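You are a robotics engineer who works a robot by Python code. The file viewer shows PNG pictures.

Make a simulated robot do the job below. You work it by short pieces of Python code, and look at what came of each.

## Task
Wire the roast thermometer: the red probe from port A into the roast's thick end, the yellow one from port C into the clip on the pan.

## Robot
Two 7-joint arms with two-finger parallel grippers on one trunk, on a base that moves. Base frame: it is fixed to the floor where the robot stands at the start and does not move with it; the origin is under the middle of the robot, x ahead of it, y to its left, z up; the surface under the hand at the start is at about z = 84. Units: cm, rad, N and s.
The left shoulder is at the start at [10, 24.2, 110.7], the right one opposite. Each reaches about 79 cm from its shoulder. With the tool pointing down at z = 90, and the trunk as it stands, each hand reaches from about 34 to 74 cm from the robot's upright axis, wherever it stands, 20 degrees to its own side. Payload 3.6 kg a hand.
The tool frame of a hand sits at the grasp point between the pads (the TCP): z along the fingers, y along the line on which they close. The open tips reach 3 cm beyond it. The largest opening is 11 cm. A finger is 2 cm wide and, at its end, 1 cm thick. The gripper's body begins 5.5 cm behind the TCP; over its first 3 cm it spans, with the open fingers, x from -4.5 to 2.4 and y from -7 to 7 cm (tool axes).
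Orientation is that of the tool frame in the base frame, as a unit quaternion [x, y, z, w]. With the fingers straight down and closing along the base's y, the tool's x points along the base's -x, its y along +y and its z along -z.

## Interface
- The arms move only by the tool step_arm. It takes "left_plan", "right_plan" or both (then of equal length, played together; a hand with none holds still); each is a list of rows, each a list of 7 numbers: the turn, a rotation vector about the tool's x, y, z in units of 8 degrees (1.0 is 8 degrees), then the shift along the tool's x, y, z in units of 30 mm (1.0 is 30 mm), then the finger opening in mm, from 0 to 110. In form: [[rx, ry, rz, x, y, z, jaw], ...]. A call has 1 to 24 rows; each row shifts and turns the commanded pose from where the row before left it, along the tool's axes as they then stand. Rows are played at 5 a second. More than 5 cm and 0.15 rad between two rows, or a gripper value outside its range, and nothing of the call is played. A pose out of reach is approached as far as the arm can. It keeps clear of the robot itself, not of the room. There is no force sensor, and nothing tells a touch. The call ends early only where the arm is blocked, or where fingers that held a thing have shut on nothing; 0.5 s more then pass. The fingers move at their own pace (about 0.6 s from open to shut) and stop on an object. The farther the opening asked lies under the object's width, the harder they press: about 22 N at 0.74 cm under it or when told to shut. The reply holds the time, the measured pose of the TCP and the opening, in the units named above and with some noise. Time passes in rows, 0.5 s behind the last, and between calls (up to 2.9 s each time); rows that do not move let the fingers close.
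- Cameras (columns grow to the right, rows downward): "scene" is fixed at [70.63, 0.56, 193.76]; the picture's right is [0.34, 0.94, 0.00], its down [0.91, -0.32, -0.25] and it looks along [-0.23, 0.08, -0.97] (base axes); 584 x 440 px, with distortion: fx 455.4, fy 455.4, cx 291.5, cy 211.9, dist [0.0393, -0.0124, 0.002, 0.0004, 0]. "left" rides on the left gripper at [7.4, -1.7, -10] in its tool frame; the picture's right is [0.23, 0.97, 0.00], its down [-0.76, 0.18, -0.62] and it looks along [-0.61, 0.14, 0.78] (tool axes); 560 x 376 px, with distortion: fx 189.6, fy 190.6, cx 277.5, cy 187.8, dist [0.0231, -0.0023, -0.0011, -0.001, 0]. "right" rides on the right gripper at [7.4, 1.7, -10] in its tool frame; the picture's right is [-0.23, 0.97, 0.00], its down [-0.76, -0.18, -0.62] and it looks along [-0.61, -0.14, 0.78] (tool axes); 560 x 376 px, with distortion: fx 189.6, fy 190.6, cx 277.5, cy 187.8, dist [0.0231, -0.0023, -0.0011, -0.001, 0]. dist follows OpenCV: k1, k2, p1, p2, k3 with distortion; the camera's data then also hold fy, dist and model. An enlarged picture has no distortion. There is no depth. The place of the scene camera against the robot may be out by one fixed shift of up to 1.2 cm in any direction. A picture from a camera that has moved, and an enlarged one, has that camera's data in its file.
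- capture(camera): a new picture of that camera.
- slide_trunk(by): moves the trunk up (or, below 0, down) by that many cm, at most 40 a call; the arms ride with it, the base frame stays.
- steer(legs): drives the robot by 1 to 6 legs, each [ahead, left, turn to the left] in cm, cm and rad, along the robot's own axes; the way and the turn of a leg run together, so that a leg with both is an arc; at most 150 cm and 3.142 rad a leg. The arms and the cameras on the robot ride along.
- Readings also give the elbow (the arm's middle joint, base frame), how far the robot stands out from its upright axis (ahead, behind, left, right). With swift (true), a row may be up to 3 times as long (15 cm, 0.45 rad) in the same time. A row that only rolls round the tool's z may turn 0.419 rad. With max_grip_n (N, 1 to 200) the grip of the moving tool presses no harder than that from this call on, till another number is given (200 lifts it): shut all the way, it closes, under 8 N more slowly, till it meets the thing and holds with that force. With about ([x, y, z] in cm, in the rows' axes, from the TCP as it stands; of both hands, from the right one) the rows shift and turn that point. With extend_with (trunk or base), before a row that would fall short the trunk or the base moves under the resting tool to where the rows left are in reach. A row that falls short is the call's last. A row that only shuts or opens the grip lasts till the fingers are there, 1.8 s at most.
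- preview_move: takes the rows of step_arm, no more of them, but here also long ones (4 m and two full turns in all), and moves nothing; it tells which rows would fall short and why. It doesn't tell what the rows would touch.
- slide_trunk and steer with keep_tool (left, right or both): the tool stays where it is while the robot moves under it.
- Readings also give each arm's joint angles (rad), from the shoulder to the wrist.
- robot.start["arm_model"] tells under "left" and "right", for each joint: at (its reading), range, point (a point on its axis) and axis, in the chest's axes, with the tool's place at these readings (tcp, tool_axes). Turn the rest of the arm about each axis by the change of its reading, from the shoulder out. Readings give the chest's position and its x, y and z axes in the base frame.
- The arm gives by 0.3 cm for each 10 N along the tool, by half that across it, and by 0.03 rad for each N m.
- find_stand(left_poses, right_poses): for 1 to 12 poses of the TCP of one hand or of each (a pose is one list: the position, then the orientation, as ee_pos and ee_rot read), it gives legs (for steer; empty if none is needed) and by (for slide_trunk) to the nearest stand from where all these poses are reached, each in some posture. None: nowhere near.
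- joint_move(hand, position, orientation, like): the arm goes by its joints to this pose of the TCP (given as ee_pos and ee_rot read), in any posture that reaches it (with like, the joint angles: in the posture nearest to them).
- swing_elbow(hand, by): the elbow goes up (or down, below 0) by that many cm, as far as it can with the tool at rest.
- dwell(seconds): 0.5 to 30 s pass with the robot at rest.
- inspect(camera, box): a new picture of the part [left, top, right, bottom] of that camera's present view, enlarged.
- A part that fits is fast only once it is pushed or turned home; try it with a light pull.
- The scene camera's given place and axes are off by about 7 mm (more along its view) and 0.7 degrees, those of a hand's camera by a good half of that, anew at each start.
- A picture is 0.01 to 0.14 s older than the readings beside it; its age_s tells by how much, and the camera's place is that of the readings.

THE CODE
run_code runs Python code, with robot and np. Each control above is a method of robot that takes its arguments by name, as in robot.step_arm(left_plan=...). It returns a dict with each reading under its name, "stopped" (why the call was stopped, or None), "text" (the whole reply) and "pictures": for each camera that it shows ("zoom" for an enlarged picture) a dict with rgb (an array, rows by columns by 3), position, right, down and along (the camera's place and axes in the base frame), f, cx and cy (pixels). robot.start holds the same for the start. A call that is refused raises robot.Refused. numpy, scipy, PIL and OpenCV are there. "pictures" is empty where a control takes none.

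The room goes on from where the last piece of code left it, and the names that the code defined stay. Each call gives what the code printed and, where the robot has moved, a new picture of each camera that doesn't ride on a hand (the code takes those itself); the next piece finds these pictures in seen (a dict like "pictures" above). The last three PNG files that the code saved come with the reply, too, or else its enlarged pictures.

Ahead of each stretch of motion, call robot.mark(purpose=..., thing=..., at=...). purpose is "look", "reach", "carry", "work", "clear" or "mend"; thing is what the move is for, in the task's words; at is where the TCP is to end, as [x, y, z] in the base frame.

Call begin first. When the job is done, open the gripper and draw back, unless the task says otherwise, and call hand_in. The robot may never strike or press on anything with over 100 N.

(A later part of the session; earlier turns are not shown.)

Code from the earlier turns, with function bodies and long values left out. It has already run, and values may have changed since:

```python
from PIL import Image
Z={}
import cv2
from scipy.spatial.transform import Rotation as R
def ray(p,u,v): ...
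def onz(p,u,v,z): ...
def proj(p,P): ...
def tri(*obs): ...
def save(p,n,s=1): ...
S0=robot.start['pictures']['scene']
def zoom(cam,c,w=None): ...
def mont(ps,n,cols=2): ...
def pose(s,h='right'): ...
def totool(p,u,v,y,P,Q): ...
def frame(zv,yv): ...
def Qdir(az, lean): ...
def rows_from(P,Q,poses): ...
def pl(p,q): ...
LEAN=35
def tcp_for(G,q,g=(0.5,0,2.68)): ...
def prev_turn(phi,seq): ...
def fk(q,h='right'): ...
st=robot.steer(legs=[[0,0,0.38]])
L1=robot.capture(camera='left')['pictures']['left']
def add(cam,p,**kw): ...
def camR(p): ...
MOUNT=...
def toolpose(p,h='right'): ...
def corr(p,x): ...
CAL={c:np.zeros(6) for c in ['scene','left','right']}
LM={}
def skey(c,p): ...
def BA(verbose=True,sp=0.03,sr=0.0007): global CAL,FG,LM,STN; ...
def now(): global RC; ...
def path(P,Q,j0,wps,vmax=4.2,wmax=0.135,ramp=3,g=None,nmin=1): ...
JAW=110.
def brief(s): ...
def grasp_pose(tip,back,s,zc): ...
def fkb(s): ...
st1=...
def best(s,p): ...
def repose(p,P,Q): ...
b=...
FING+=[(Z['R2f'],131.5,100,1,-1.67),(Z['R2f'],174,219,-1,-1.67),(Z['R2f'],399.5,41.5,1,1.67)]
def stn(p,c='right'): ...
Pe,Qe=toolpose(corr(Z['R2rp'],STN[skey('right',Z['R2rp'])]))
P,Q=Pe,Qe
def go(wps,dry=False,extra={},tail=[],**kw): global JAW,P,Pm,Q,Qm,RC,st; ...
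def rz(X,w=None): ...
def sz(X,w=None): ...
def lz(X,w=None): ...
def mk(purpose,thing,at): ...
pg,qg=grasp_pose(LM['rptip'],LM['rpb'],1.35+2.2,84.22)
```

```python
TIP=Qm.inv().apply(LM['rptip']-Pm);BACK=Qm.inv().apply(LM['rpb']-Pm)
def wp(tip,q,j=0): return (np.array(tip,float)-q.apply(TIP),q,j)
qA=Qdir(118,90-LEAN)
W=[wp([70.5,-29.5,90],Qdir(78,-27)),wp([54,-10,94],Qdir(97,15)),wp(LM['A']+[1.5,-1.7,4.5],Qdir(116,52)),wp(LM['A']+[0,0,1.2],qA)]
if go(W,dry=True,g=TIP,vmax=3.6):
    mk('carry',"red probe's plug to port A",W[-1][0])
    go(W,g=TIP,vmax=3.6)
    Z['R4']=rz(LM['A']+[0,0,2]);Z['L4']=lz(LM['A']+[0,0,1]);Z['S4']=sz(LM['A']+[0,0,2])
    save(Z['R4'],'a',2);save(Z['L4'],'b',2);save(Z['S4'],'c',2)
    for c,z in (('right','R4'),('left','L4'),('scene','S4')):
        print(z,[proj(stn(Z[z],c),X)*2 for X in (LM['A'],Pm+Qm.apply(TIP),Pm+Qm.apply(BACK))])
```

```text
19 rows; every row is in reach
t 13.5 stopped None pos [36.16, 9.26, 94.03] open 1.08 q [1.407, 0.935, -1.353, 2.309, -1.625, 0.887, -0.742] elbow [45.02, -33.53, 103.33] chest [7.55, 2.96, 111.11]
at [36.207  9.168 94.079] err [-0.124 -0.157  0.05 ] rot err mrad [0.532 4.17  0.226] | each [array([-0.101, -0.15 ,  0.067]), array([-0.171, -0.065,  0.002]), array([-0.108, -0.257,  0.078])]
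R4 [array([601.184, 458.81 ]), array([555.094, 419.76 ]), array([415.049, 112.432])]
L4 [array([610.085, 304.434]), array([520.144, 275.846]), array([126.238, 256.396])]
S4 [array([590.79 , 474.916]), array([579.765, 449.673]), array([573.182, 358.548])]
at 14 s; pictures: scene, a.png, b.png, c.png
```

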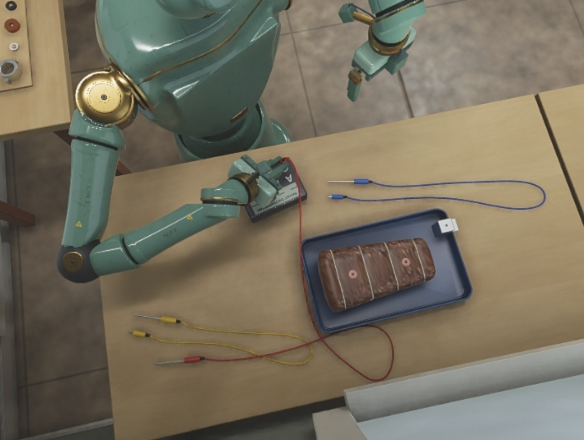

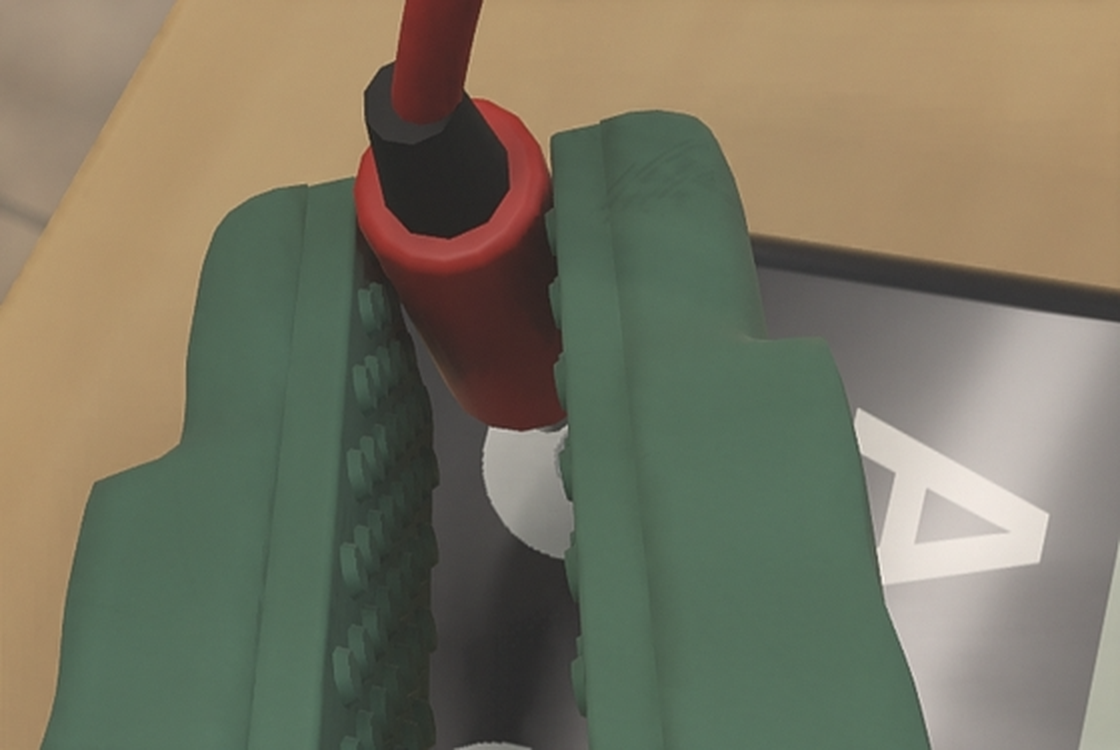

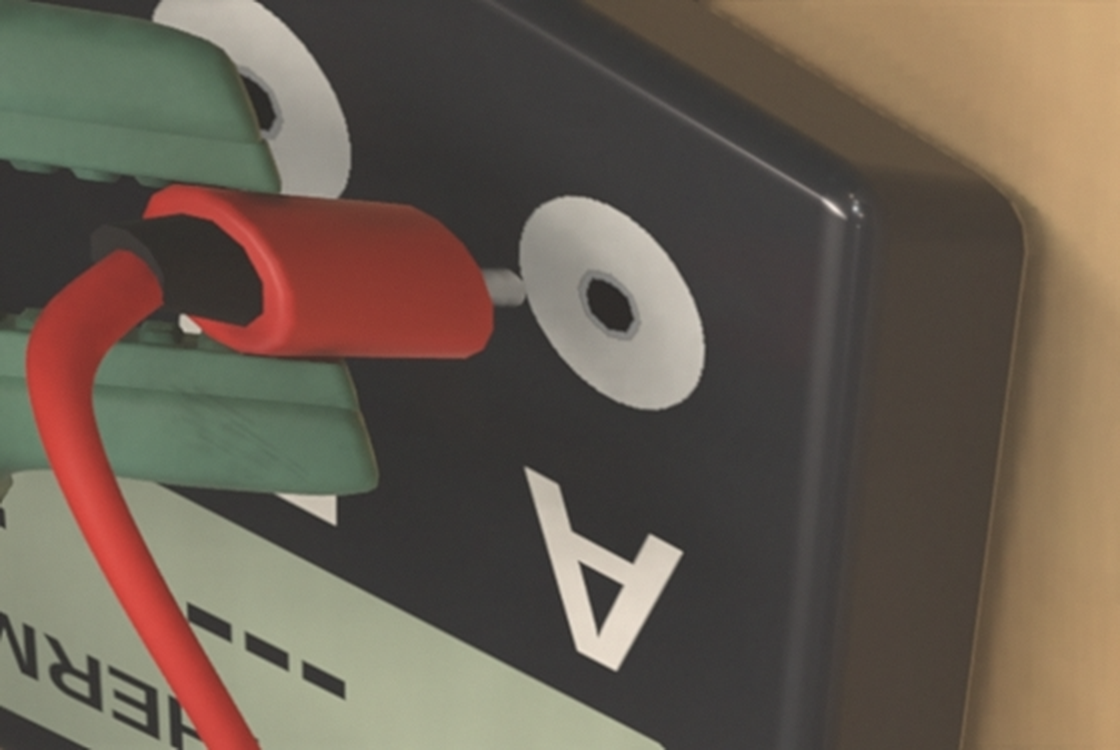

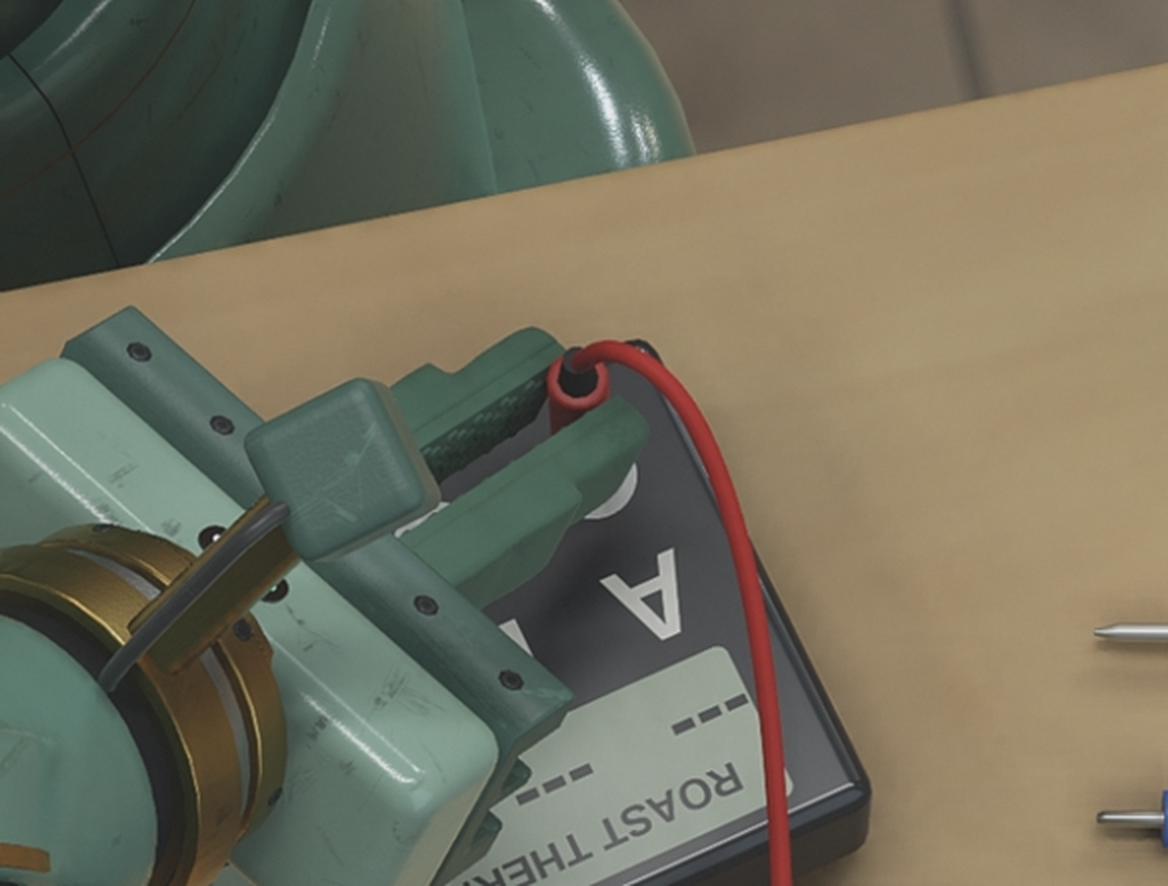

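```python
pR,pL,pS=stn(Z['R4']),stn(Z['L4'],'left'),stn(Z['S4'],'scene')
h=lambda u,v:(u/2-.25,v/2-.25)
zA=LM['A'][2]
print('ring r (left)',[np.linalg.norm(onz(pL,*h(*uv),zA)-LM['A']) for uv in [(520,255),(572,196),(705,350),(655,410)]])
print('inner r',[np.linalg.norm(onz(pL,*h(*uv),zA)-LM['A']) for uv in [(579,285),(640,320),(586,292),(632,315)]])
print('ring r (right)',[(onz(pR,*h(*uv),zA)-LM['A'],np.linalg.norm(onz(pR,*h(*uv),zA)-LM['A'])) for uv in [(482,462),(500,517),(560,557),(556,462)]])
print('ring B (right)',np.linalg.norm(onz(pR,*h(495,742),zA)-LM['B']))
print('tip',tri((pR,*h(555,424)),(pL,*h(522,288))),Pm+Qm.apply(TIP))
print('back',tri((pR,*h(415,102)),(pL,*h(127,262)),(pS,*h(574,361))),Pm+Qm.apply(BACK))
print('letter A corners',[(onz(pR,*h(*a),zA),onz(pL,*h(*b),zA),onz(pS,*h(*c),zA)) for a,b,c in [((857,408),(524,466),(677,547)),((1050,516),(684,552),(681,634)),((1041,563),(614,672),(662,641))]])
print(LM['A'])
```

```text
ring r (left) [np.float64(0.8815072796938305), np.float64(0.9051881108102736), np.float64(0.9373700825212445), np.float64(0.9126307047423978)]
inner r [np.float64(0.3109067583392399), np.float64(0.28998462699903754), np.float64(0.24096138818134688), np.float64(0.21113590778899494)]
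ring r (right) [(array([-0.96 , -0.307,  0.   ]), np.float64(1.0082169086438377)), (array([-0.649, -0.716,  0.   ]), np.float64(0.9663385512492952)), (array([-0.052, -0.896,  0.   ]), np.float64(0.897034382395854)), (array([-0.359, -0.13 ,  0.   ]), np.float64(0.38212665263130813))]
ring B (right) 0.9395768903907553
tip (array([35.088, 11.366, 89.583]), [0.053, 0.053]) [35.036 11.368 89.572]
back (array([35.087, 11.367, 94.772]), [0.037, 0.011, 0.04]) [35.063 11.349 94.729]
letter A corners [(array([37.044, 12.529, 88.316]), array([37.309, 10.942, 88.316]), array([37.187, 12.642, 88.316])), (array([38.761, 12.082, 88.316]), array([37.14 , 12.575, 88.316]), array([38.939, 12.108, 88.316])), (array([38.804, 11.691, 88.316]), array([38.891, 12.097, 88.316]), array([38.951, 11.701, 88.316]))]
[35.179 11.523 88.316]
at 14 s; pictures: none, as the robot has not moved
```

```python
tipnow=np.array([35.13,11.39,89.57]);OFF=P+Q.apply(TIP)-tipnow;print(OFF)
def tw(tip,q,j=0): return wp(np.array(tip)+OFF,q,j)
mk('work',"red probe's plug into port A",wp(LM['A']-[0,0,1.35],qA)[0])
go([],tail=[tw(LM['A']+[0,0,dz],qA) for dz in (0.75,0.3,-0.05,-0.4)])
def lookA(n,k='A'):
    Z['R'+n]=rz(LM[k]+[0,0,2]);Z['L'+n]=lz(LM[k]+[0,0,1]);Z['S'+n]=sz(LM[k]+[0,0,2])
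    save(Z['R'+n],'a',2);save(Z['L'+n],'b',2);save(Z['S'+n],'c',2)
    for c,z in (('right','R'+n),('left','L'+n),('scene','S'+n)):
        print(z,[proj(stn(Z[z],c),X)*2 for X in (LM[k],Pm+Qm.apply(TIP),Pm+Qm.apply(BACK))])
lookA('5')
```

```text
[ 0.049  0.133 -0.054]
t 14.7 stopped None pos [36.31, 9.46, 92.55] open 1.08 q [1.374, 0.925, -1.374, 2.29, -1.648, 0.864, -0.761] elbow [44.89, -33.3, 102.59] chest [7.54, 2.92, 111.12]
at [36.33   9.36  92.532] err [-0.051 -0.099  0.157] rot err mrad [-0.38   4.131  0.144] | each [array([-0.114, -0.088,  0.132]), array([-0.071,  0.001,  0.175]), array([ 0.051, -0.213,  0.172])]
R5 [array([610.308, 470.522]), array([615.206, 478.947]), array([474.989, 171.24 ])]
L5 [array([612.713, 306.694]), array([632.921, 307.567]), array([285.284, 295.565])]
S5 [array([590.79 , 474.916]), array([592.264, 478.388]), array([586.593, 389.82 ])]
at 15 s; pictures: scene, a.png, b.png, c.png
```

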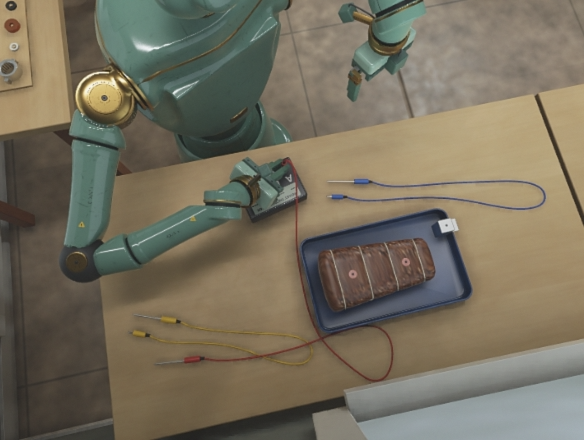

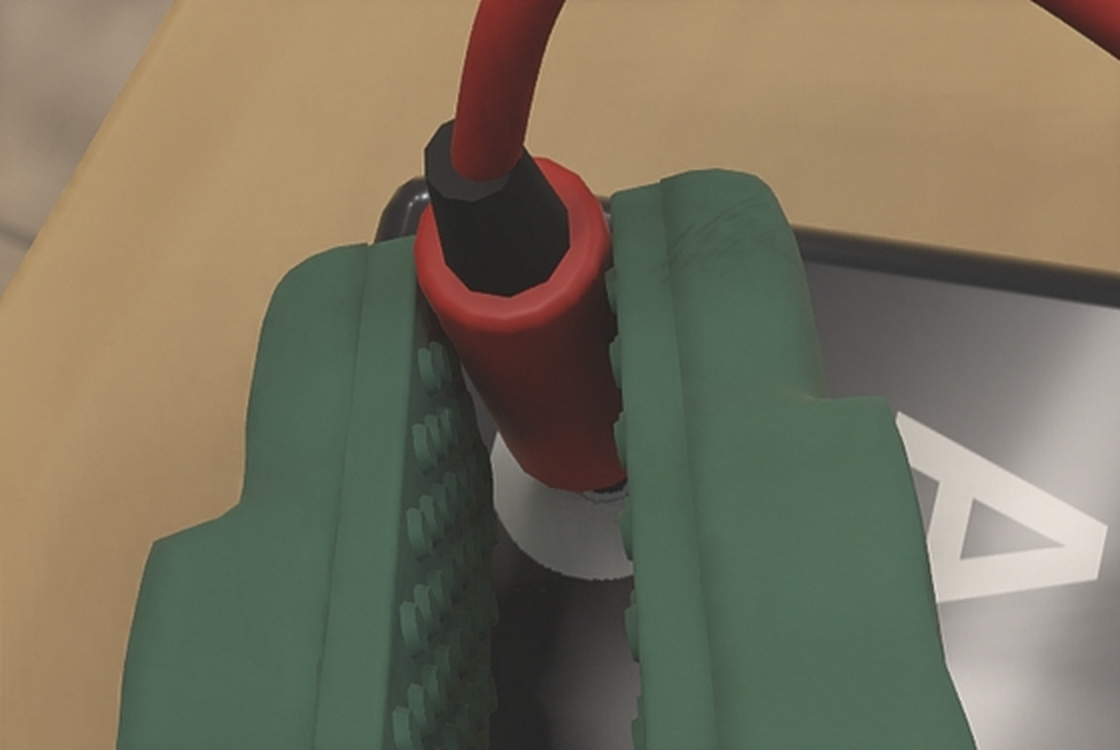

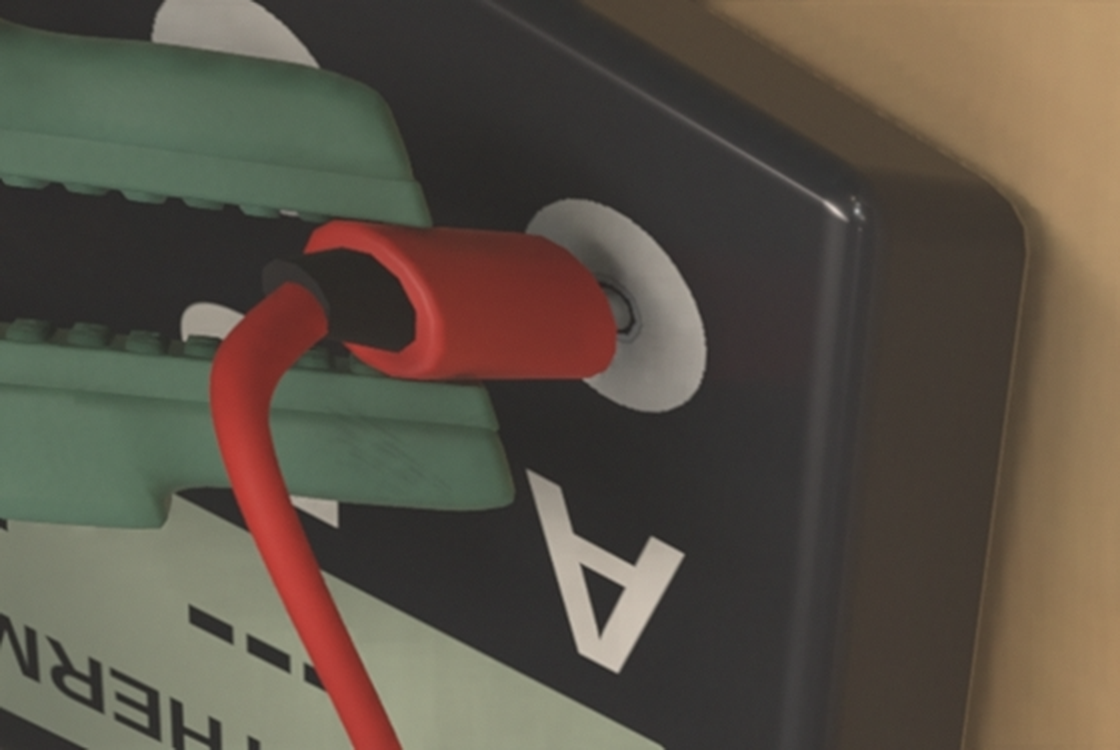

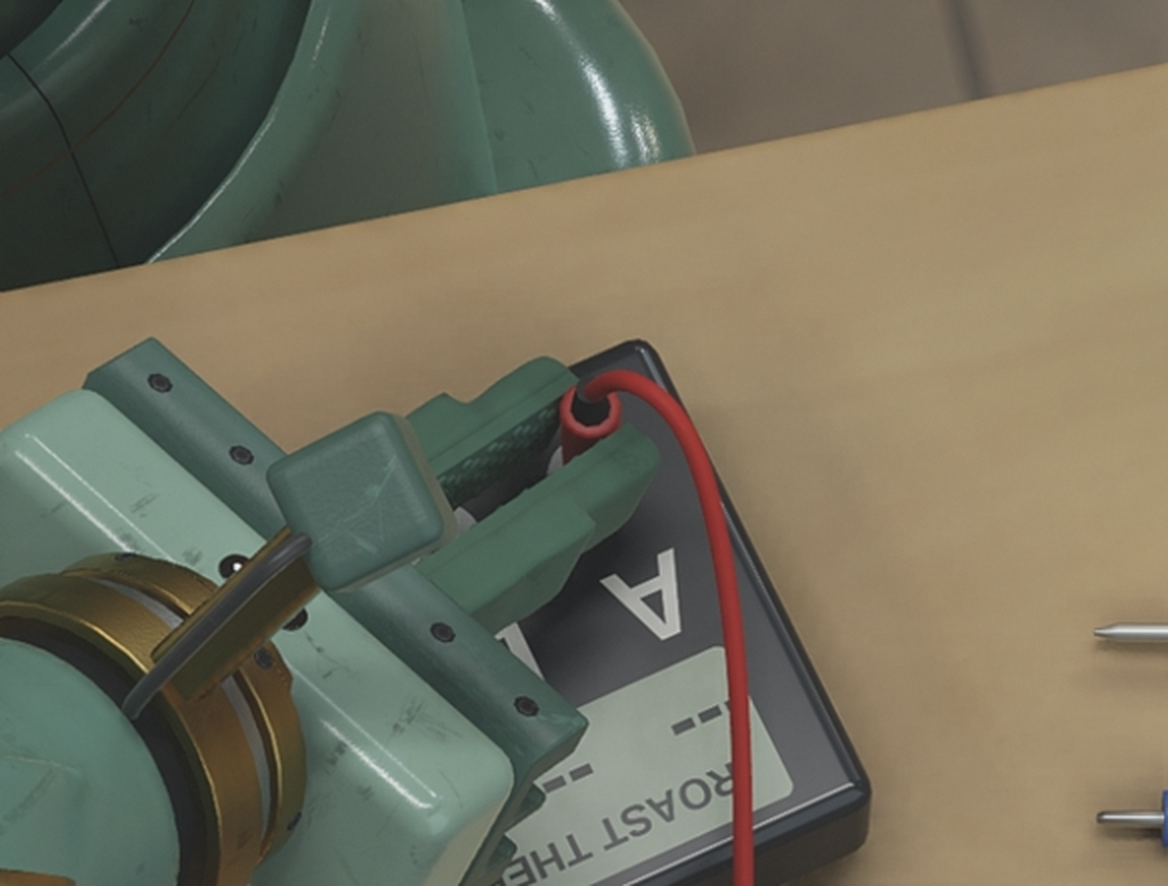

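```python
go([],tail=[tw(LM['A']+[0,0,dz],qA) for dz in (-0.75,-1.1,-1.4,-1.6,-1.7)])
lookA('6');print('tip depth',LM['A']-(Pm+Qm.apply(TIP)))
```

```text
t 16.1 stopped None pos [36.36, 9.45, 91.41] open 1.08 q [1.346, 0.927, -1.382, 2.278, -1.648, 0.843, -0.789] elbow [44.29, -33.32, 102.02] chest [7.48, 2.93, 111.06]
at [36.365  9.365 91.47 ] err [-0.016 -0.094  0.396] rot err mrad [8.87  4.854 2.602] | each [array([-0.101, -0.102,  0.394]), array([-0.021, -0.009,  0.335]), array([ 0.1  , -0.168,  0.459])]
R6 [array([617.988, 484.351]), array([650.919, 539.334]), array([510.529, 231.249])]
L6 [array([612.052, 310.6  ]), array([692.96 , 318.895]), array([363.828, 306.281])]
S6 [array([590.79 , 474.916]), array([595.775, 496.06 ]), array([588.075, 410.114])]
tip depth [-0.006 -0.076  1.333]
at 16 s; pictures: scene, a.png, b.png, c.png
```

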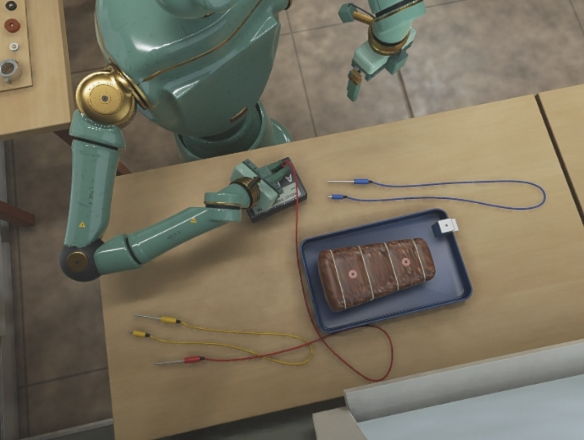

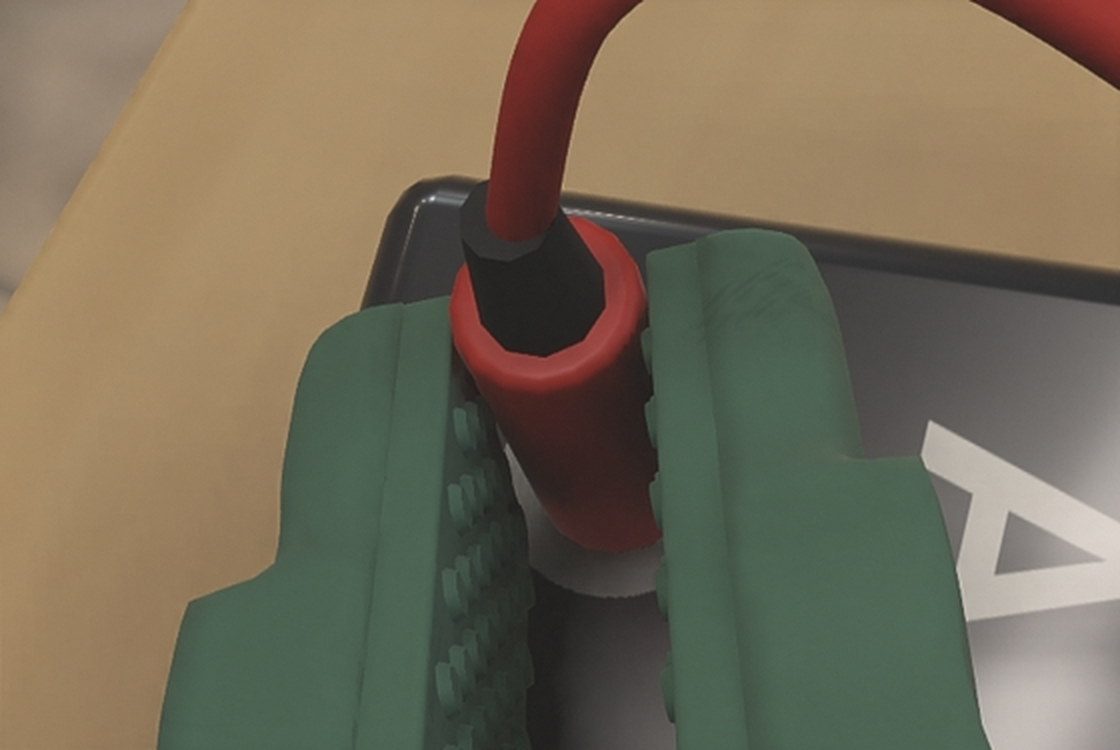

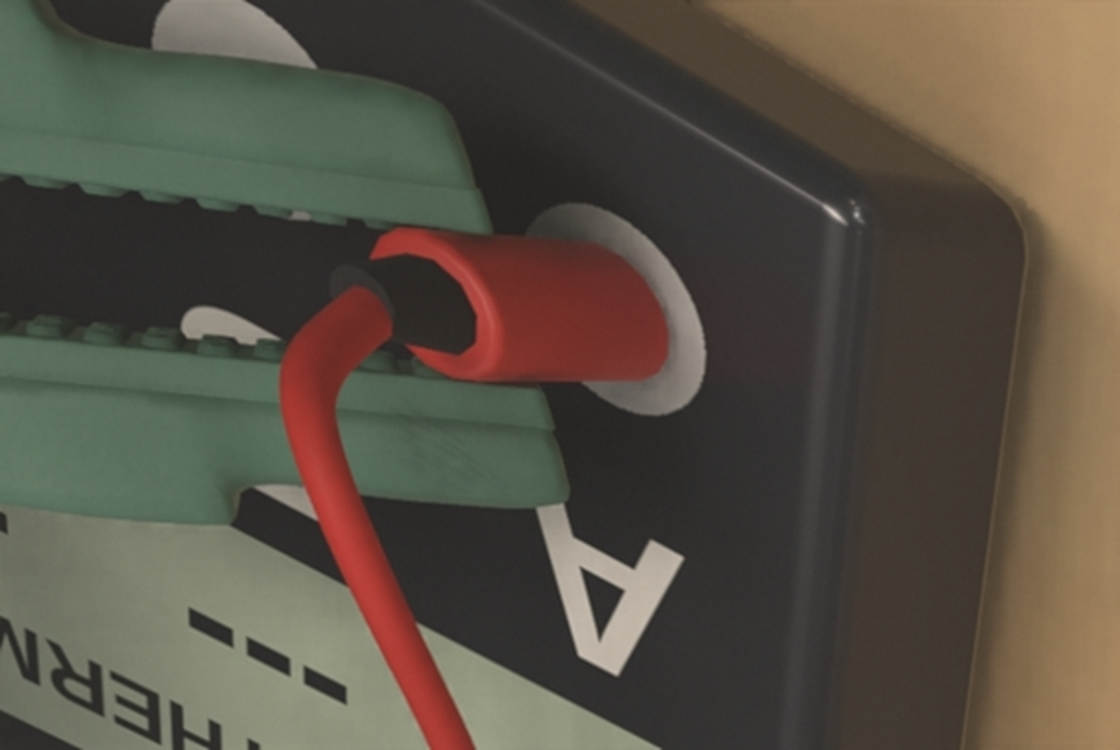

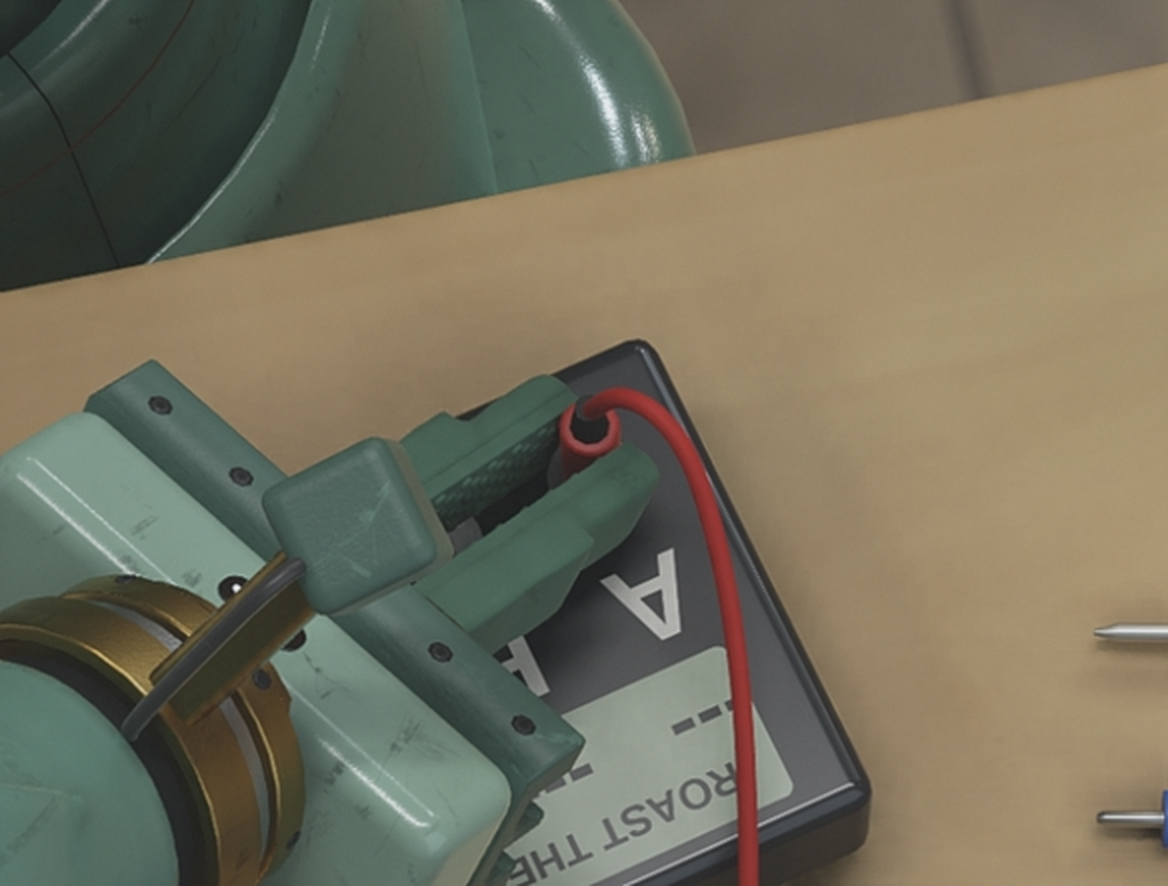

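```python
def circ(c,r,n=60):
    t=np.linspace(0,2*np.pi,n);return np.array(c)+r*np.c_[np.cos(t),np.sin(t),0*t]
def over(p,curves,name,ctr,half=70,s=7,shift=(0,0)):
    c=proj(p,ctr).astype(int);l,t=max(c[0]-half,0),max(c[1]-half,0)
    im=cv2.resize(p['rgb'][t:t+2*half,l:l+2*half],None,fx=s,fy=s,interpolation=cv2.INTER_CUBIC)
    im=(255*(im/255.)**0.7).astype(np.uint8)
    for pts,col in curves:
        for X in pts:
            u=(proj(p,X)+shift-[l,t]+.5)*s-.5;cv2.circle(im,(int(round(u[0])),int(round(u[1]))),1,col,-1)
    Image.fromarray(im).save(name+'.png')
pR,pL,pS=stn(Z['R6']),stn(Z['L6'],'left'),stn(Z['S6'],'scene')
A=LM['A']
cv=[(circ(A,0.91),(0,255,0)),(circ(A,0.6),(0,255,255)),(circ(A+[0,0,2.8],0.6),(255,255,0)),(circ(A+[0,0,3.8],0.28),(255,255,255))]
over(pL,cv,'a',A+[0,0,1.5],half=110,s=5);over(pR,cv,'b',A+[0,0,1.5],half=110,s=5)
print(tri((pR,*h(511,221)),(pL,*h(362,298)),(pS,*h(586,409))))
print(pL['position'],stn(Z['L5'],'left')['position'],stn(Z['L4'],'left')['position'])
```

```text
(array([35.177, 11.536, 92.167]), [0.058, 0.033, 0.037])
[ 23.887  28.779 121.318] [ 23.937  28.779 121.318] [ 23.937  28.809 121.318]
at 16 s; pictures: a.png, b.png
```

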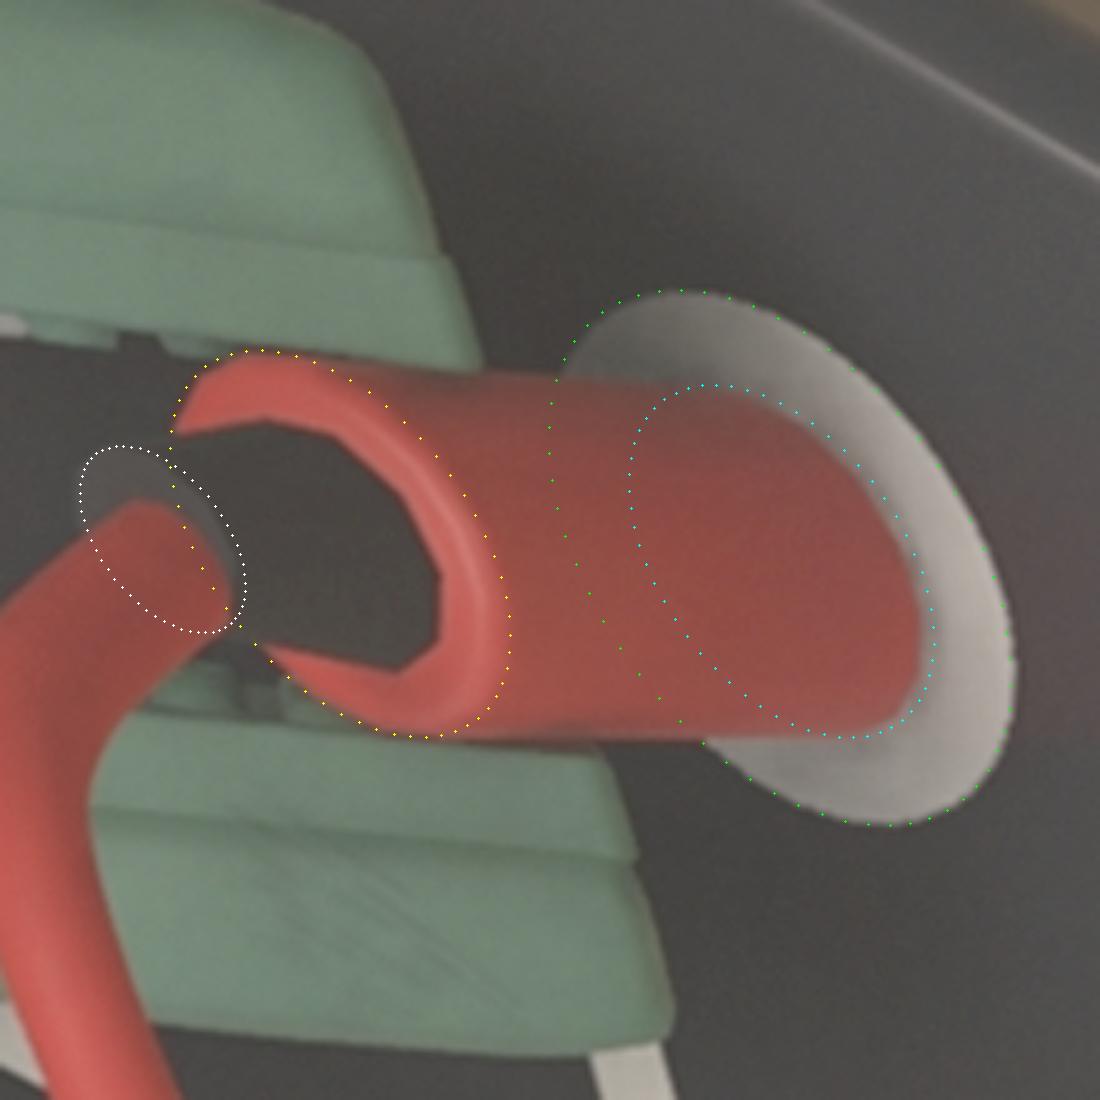

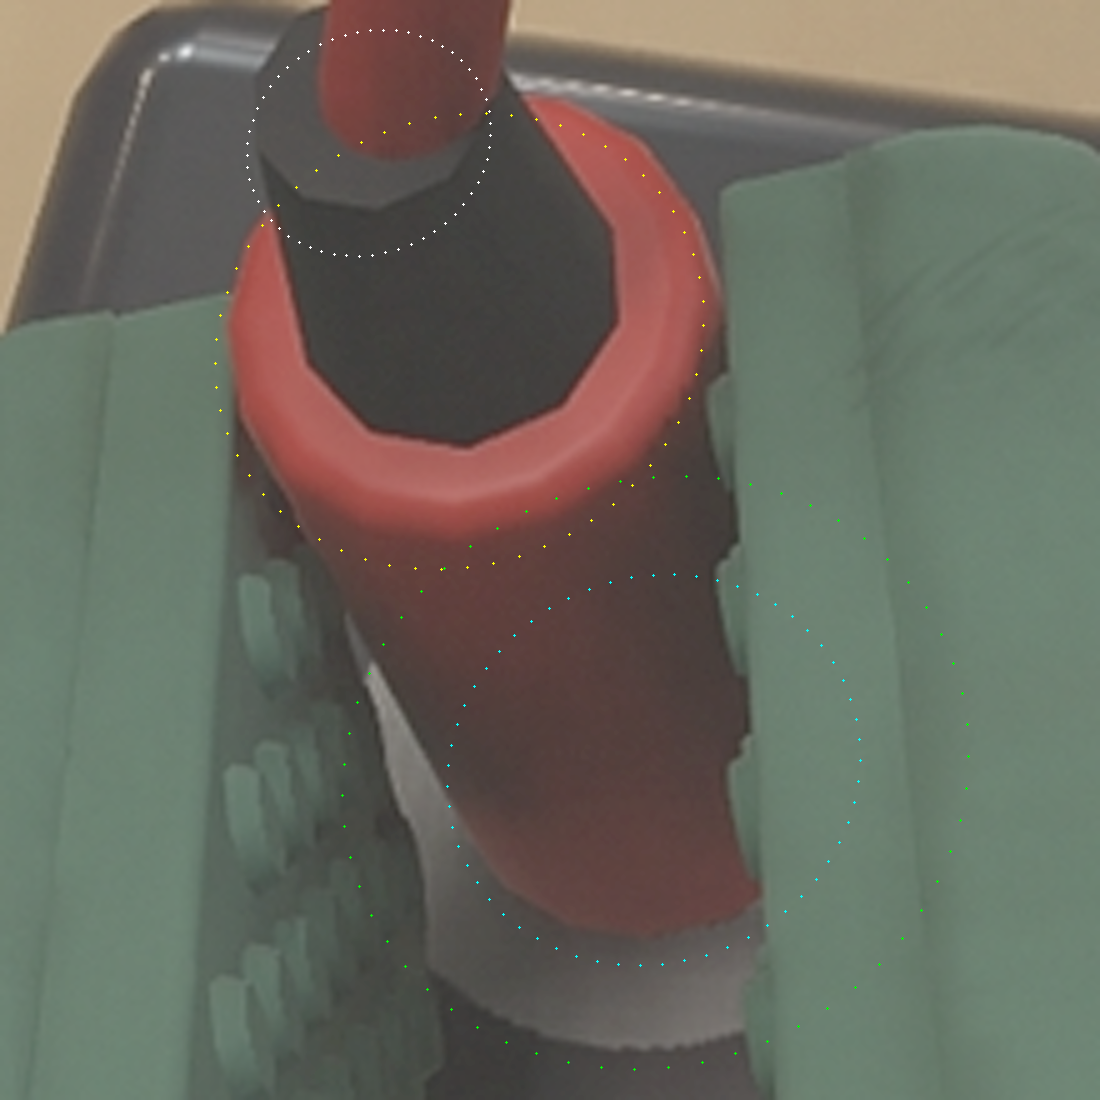

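```python
go([],tail=[tw(LM['A']+[0,0,dz],qA) for dz in (-1.82,-1.92)])
lookA('7');print('tip depth',LM['A']-(Pm+Qm.apply(TIP)))
pR,pL=stn(Z['R7']),stn(Z['L7'],'left')
over(pL,cv,'a',A+[0,0,1.5],half=110,s=5);over(pR,cv,'b',A+[0,0,1.5],half=110,s=5)
```

```text
t 16.8 stopped None pos [36.3, 9.49, 91.29] open 1.08 q [1.344, 0.925, -1.384, 2.276, -1.651, 0.841, -0.787] elbow [44.17, -33.27, 102.19] chest [7.52, 3.0, 111.15]
at [36.346  9.419 91.394] err [-0.034 -0.04   0.539] rot err mrad [9.092 4.59  0.687] | each [array([-0.055,  0.021,  0.584]), array([-0.081,  0.031,  0.435]), array([ 0.039, -0.189,  0.585])]
R7 [array([615.313, 488.089]), array([650.919, 539.334]), array([510.529, 231.249])]
L7 [array([603.56 , 293.971]), array([694.611, 305.272]), array([366.514, 291.471])]
S7 [array([590.79 , 474.916]), array([598.291, 495.829]), array([590.633, 409.891])]
tip depth [ 0.007 -0.134  1.409]
at 17 s; pictures: scene, c.png, a.png, b.png
```

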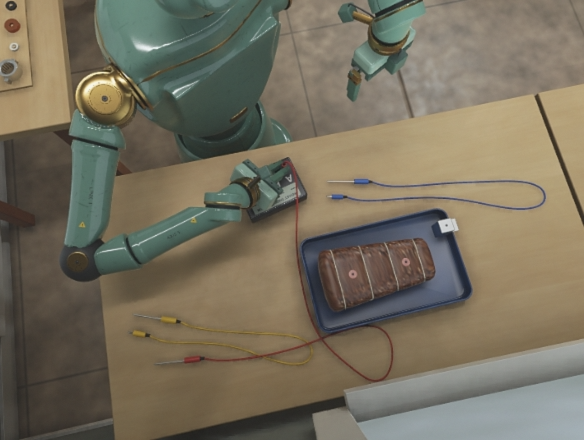

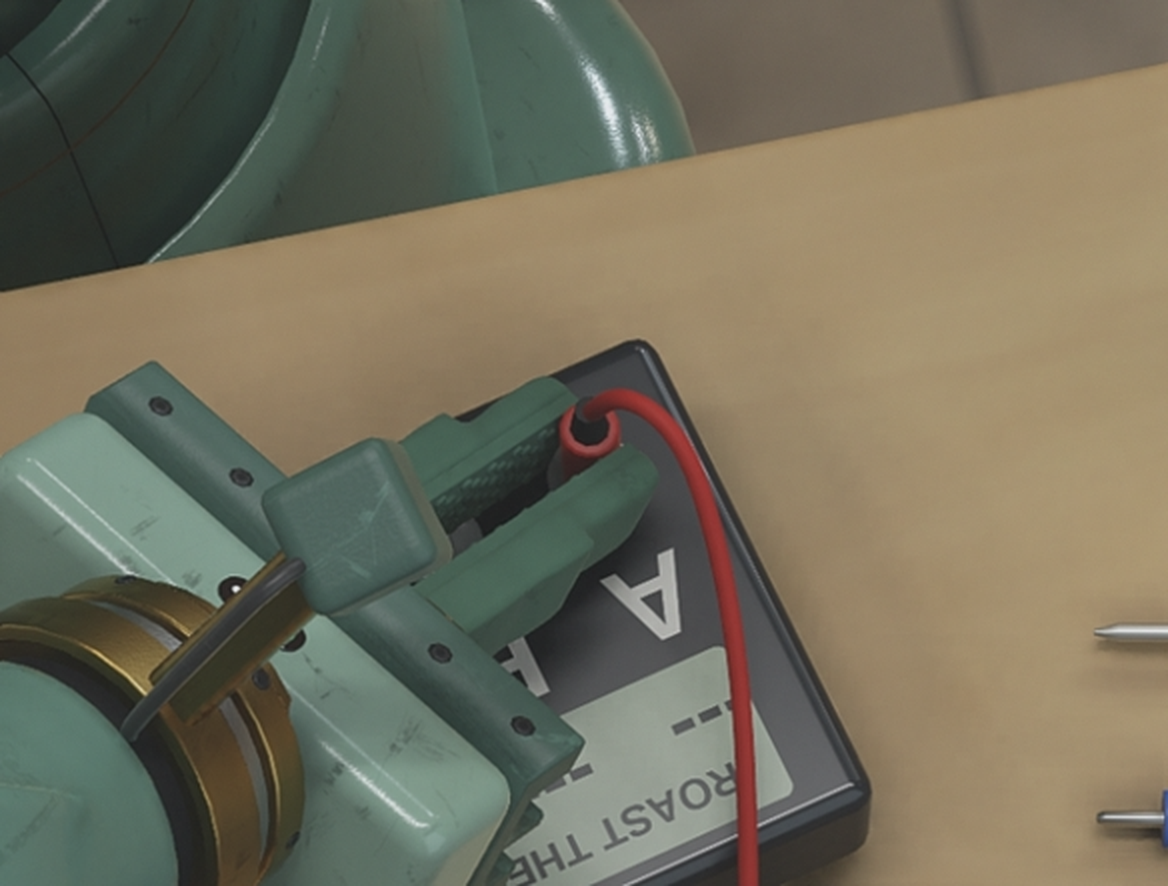

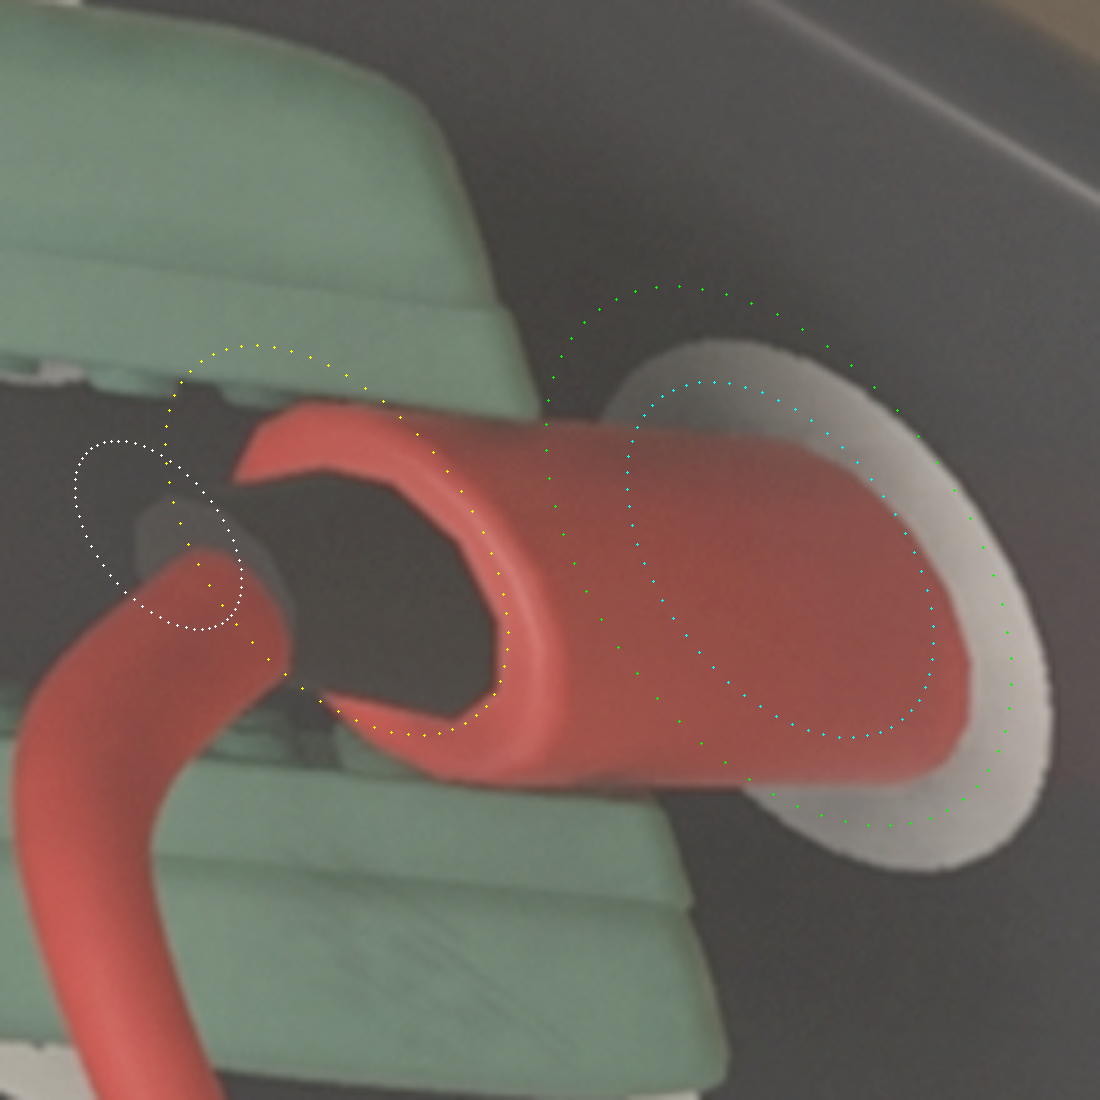

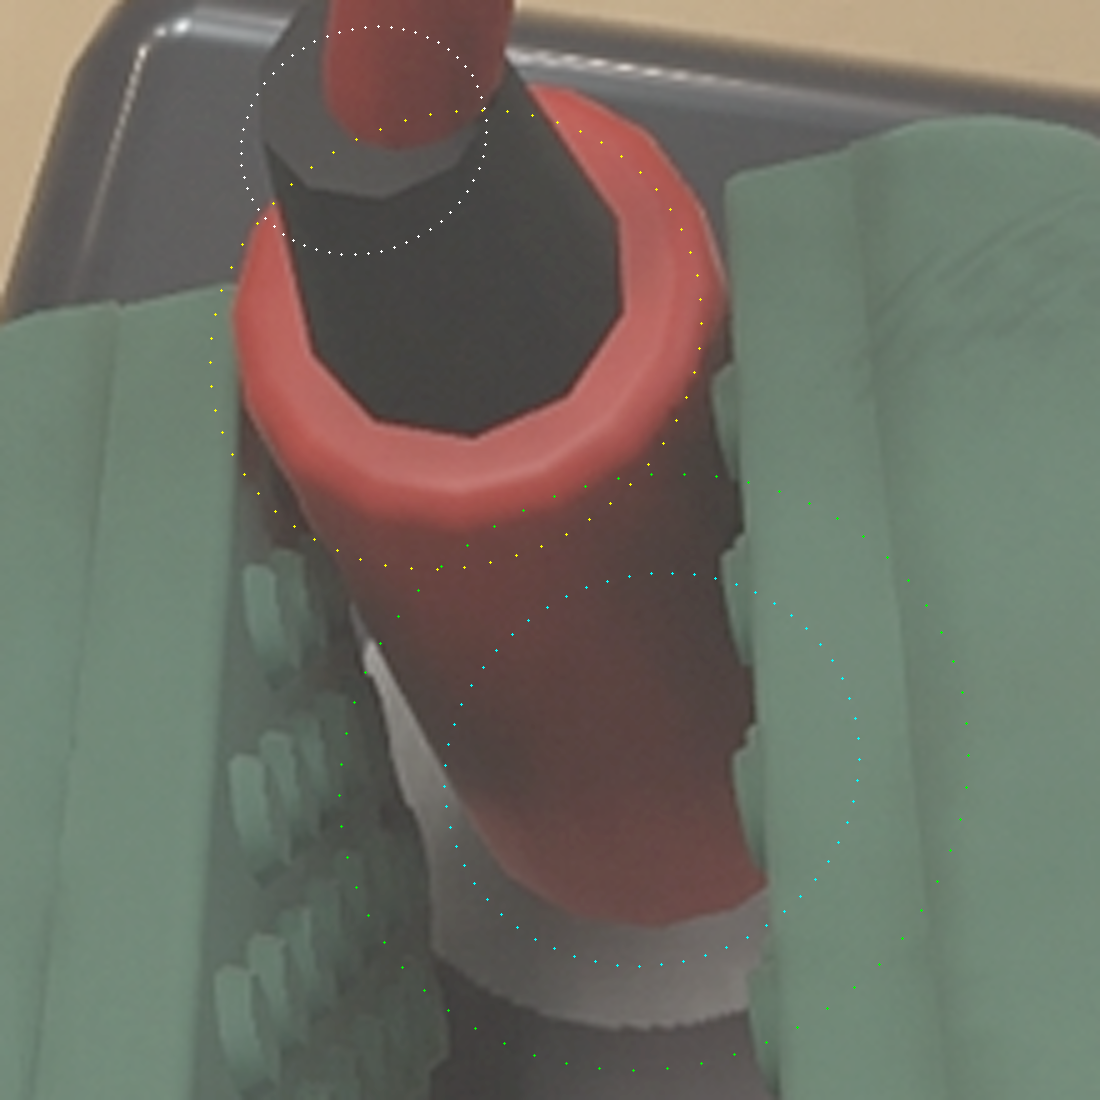

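```python
def stn(p,c='right'):
    e=CAL[c].copy()
    if c!='scene':
        for k,v in STN.items():
            if k[0]==c and np.linalg.norm(np.array(k[1:])-p['position'])<(0.6 if c=='left' else 0.1): e=e+v;break
    return corr(p,e)
mk('work',"light pull on the red probe's plug",wp(LM['A']-[0,0,1.25],qA)[0])
go([],tail=[tw(LM['A']+[0,0,dz],qA) for dz in (-1.55,-1.25)])
lookA('8');print('tip depth',LM['A']-(Pm+Qm.apply(TIP)))
pR,pL=stn(Z['R8']),stn(Z['L8'],'left')
over(pL,cv,'a',A+[0,0,1.5],half=110,s=5);over(pR,cv,'b',A+[0,0,1.5],half=110,s=5)
Z['Stips2']=zoom('scene',(170,345),110);save(Z['Stips2'],'c',2)
for k in ['rtip','rb','ytip','yb','yptip','ypb']: print(k,proj(stn(Z['Stips2'],'scene'),LM[k])*2)
```

```text
t 17.5 stopped None pos [36.29, 9.43, 91.42] open 1.08 q [1.358, 0.92, -1.388, 2.283, -1.672, 0.859, -0.759] elbow [45.12, -33.2, 102.14] chest [7.69, 2.93, 111.07]
at [36.343  9.386 91.422] err [-0.038 -0.072 -0.103] rot err mrad [-7.456  1.639 -0.125] | each [array([-0.047, -0.077, -0.105]), array([-0.091, -0.029, -0.105]), array([ 0.028, -0.11 , -0.097])]
R8 [array([617.959, 488.187]), array([650.919, 550.734]), array([510.529, 242.649])]
L8 [array([596.766, 297.041]), array([678.159, 302.625]), array([357.711, 292.413])]
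S8 [array([590.79 , 474.916]), array([593.559, 498.204]), array([589.559, 410.287])]
tip depth [-0.005 -0.027  1.421]
rtip [407.387 643.797]
rb [951.462 578.994]
ytip [176.568 114.371]
yb [696.937 196.364]
yptip [134.895 301.359]
ypb [370.168 339.814]
at 18 s; pictures: scene, a.png, b.png, c.png
```

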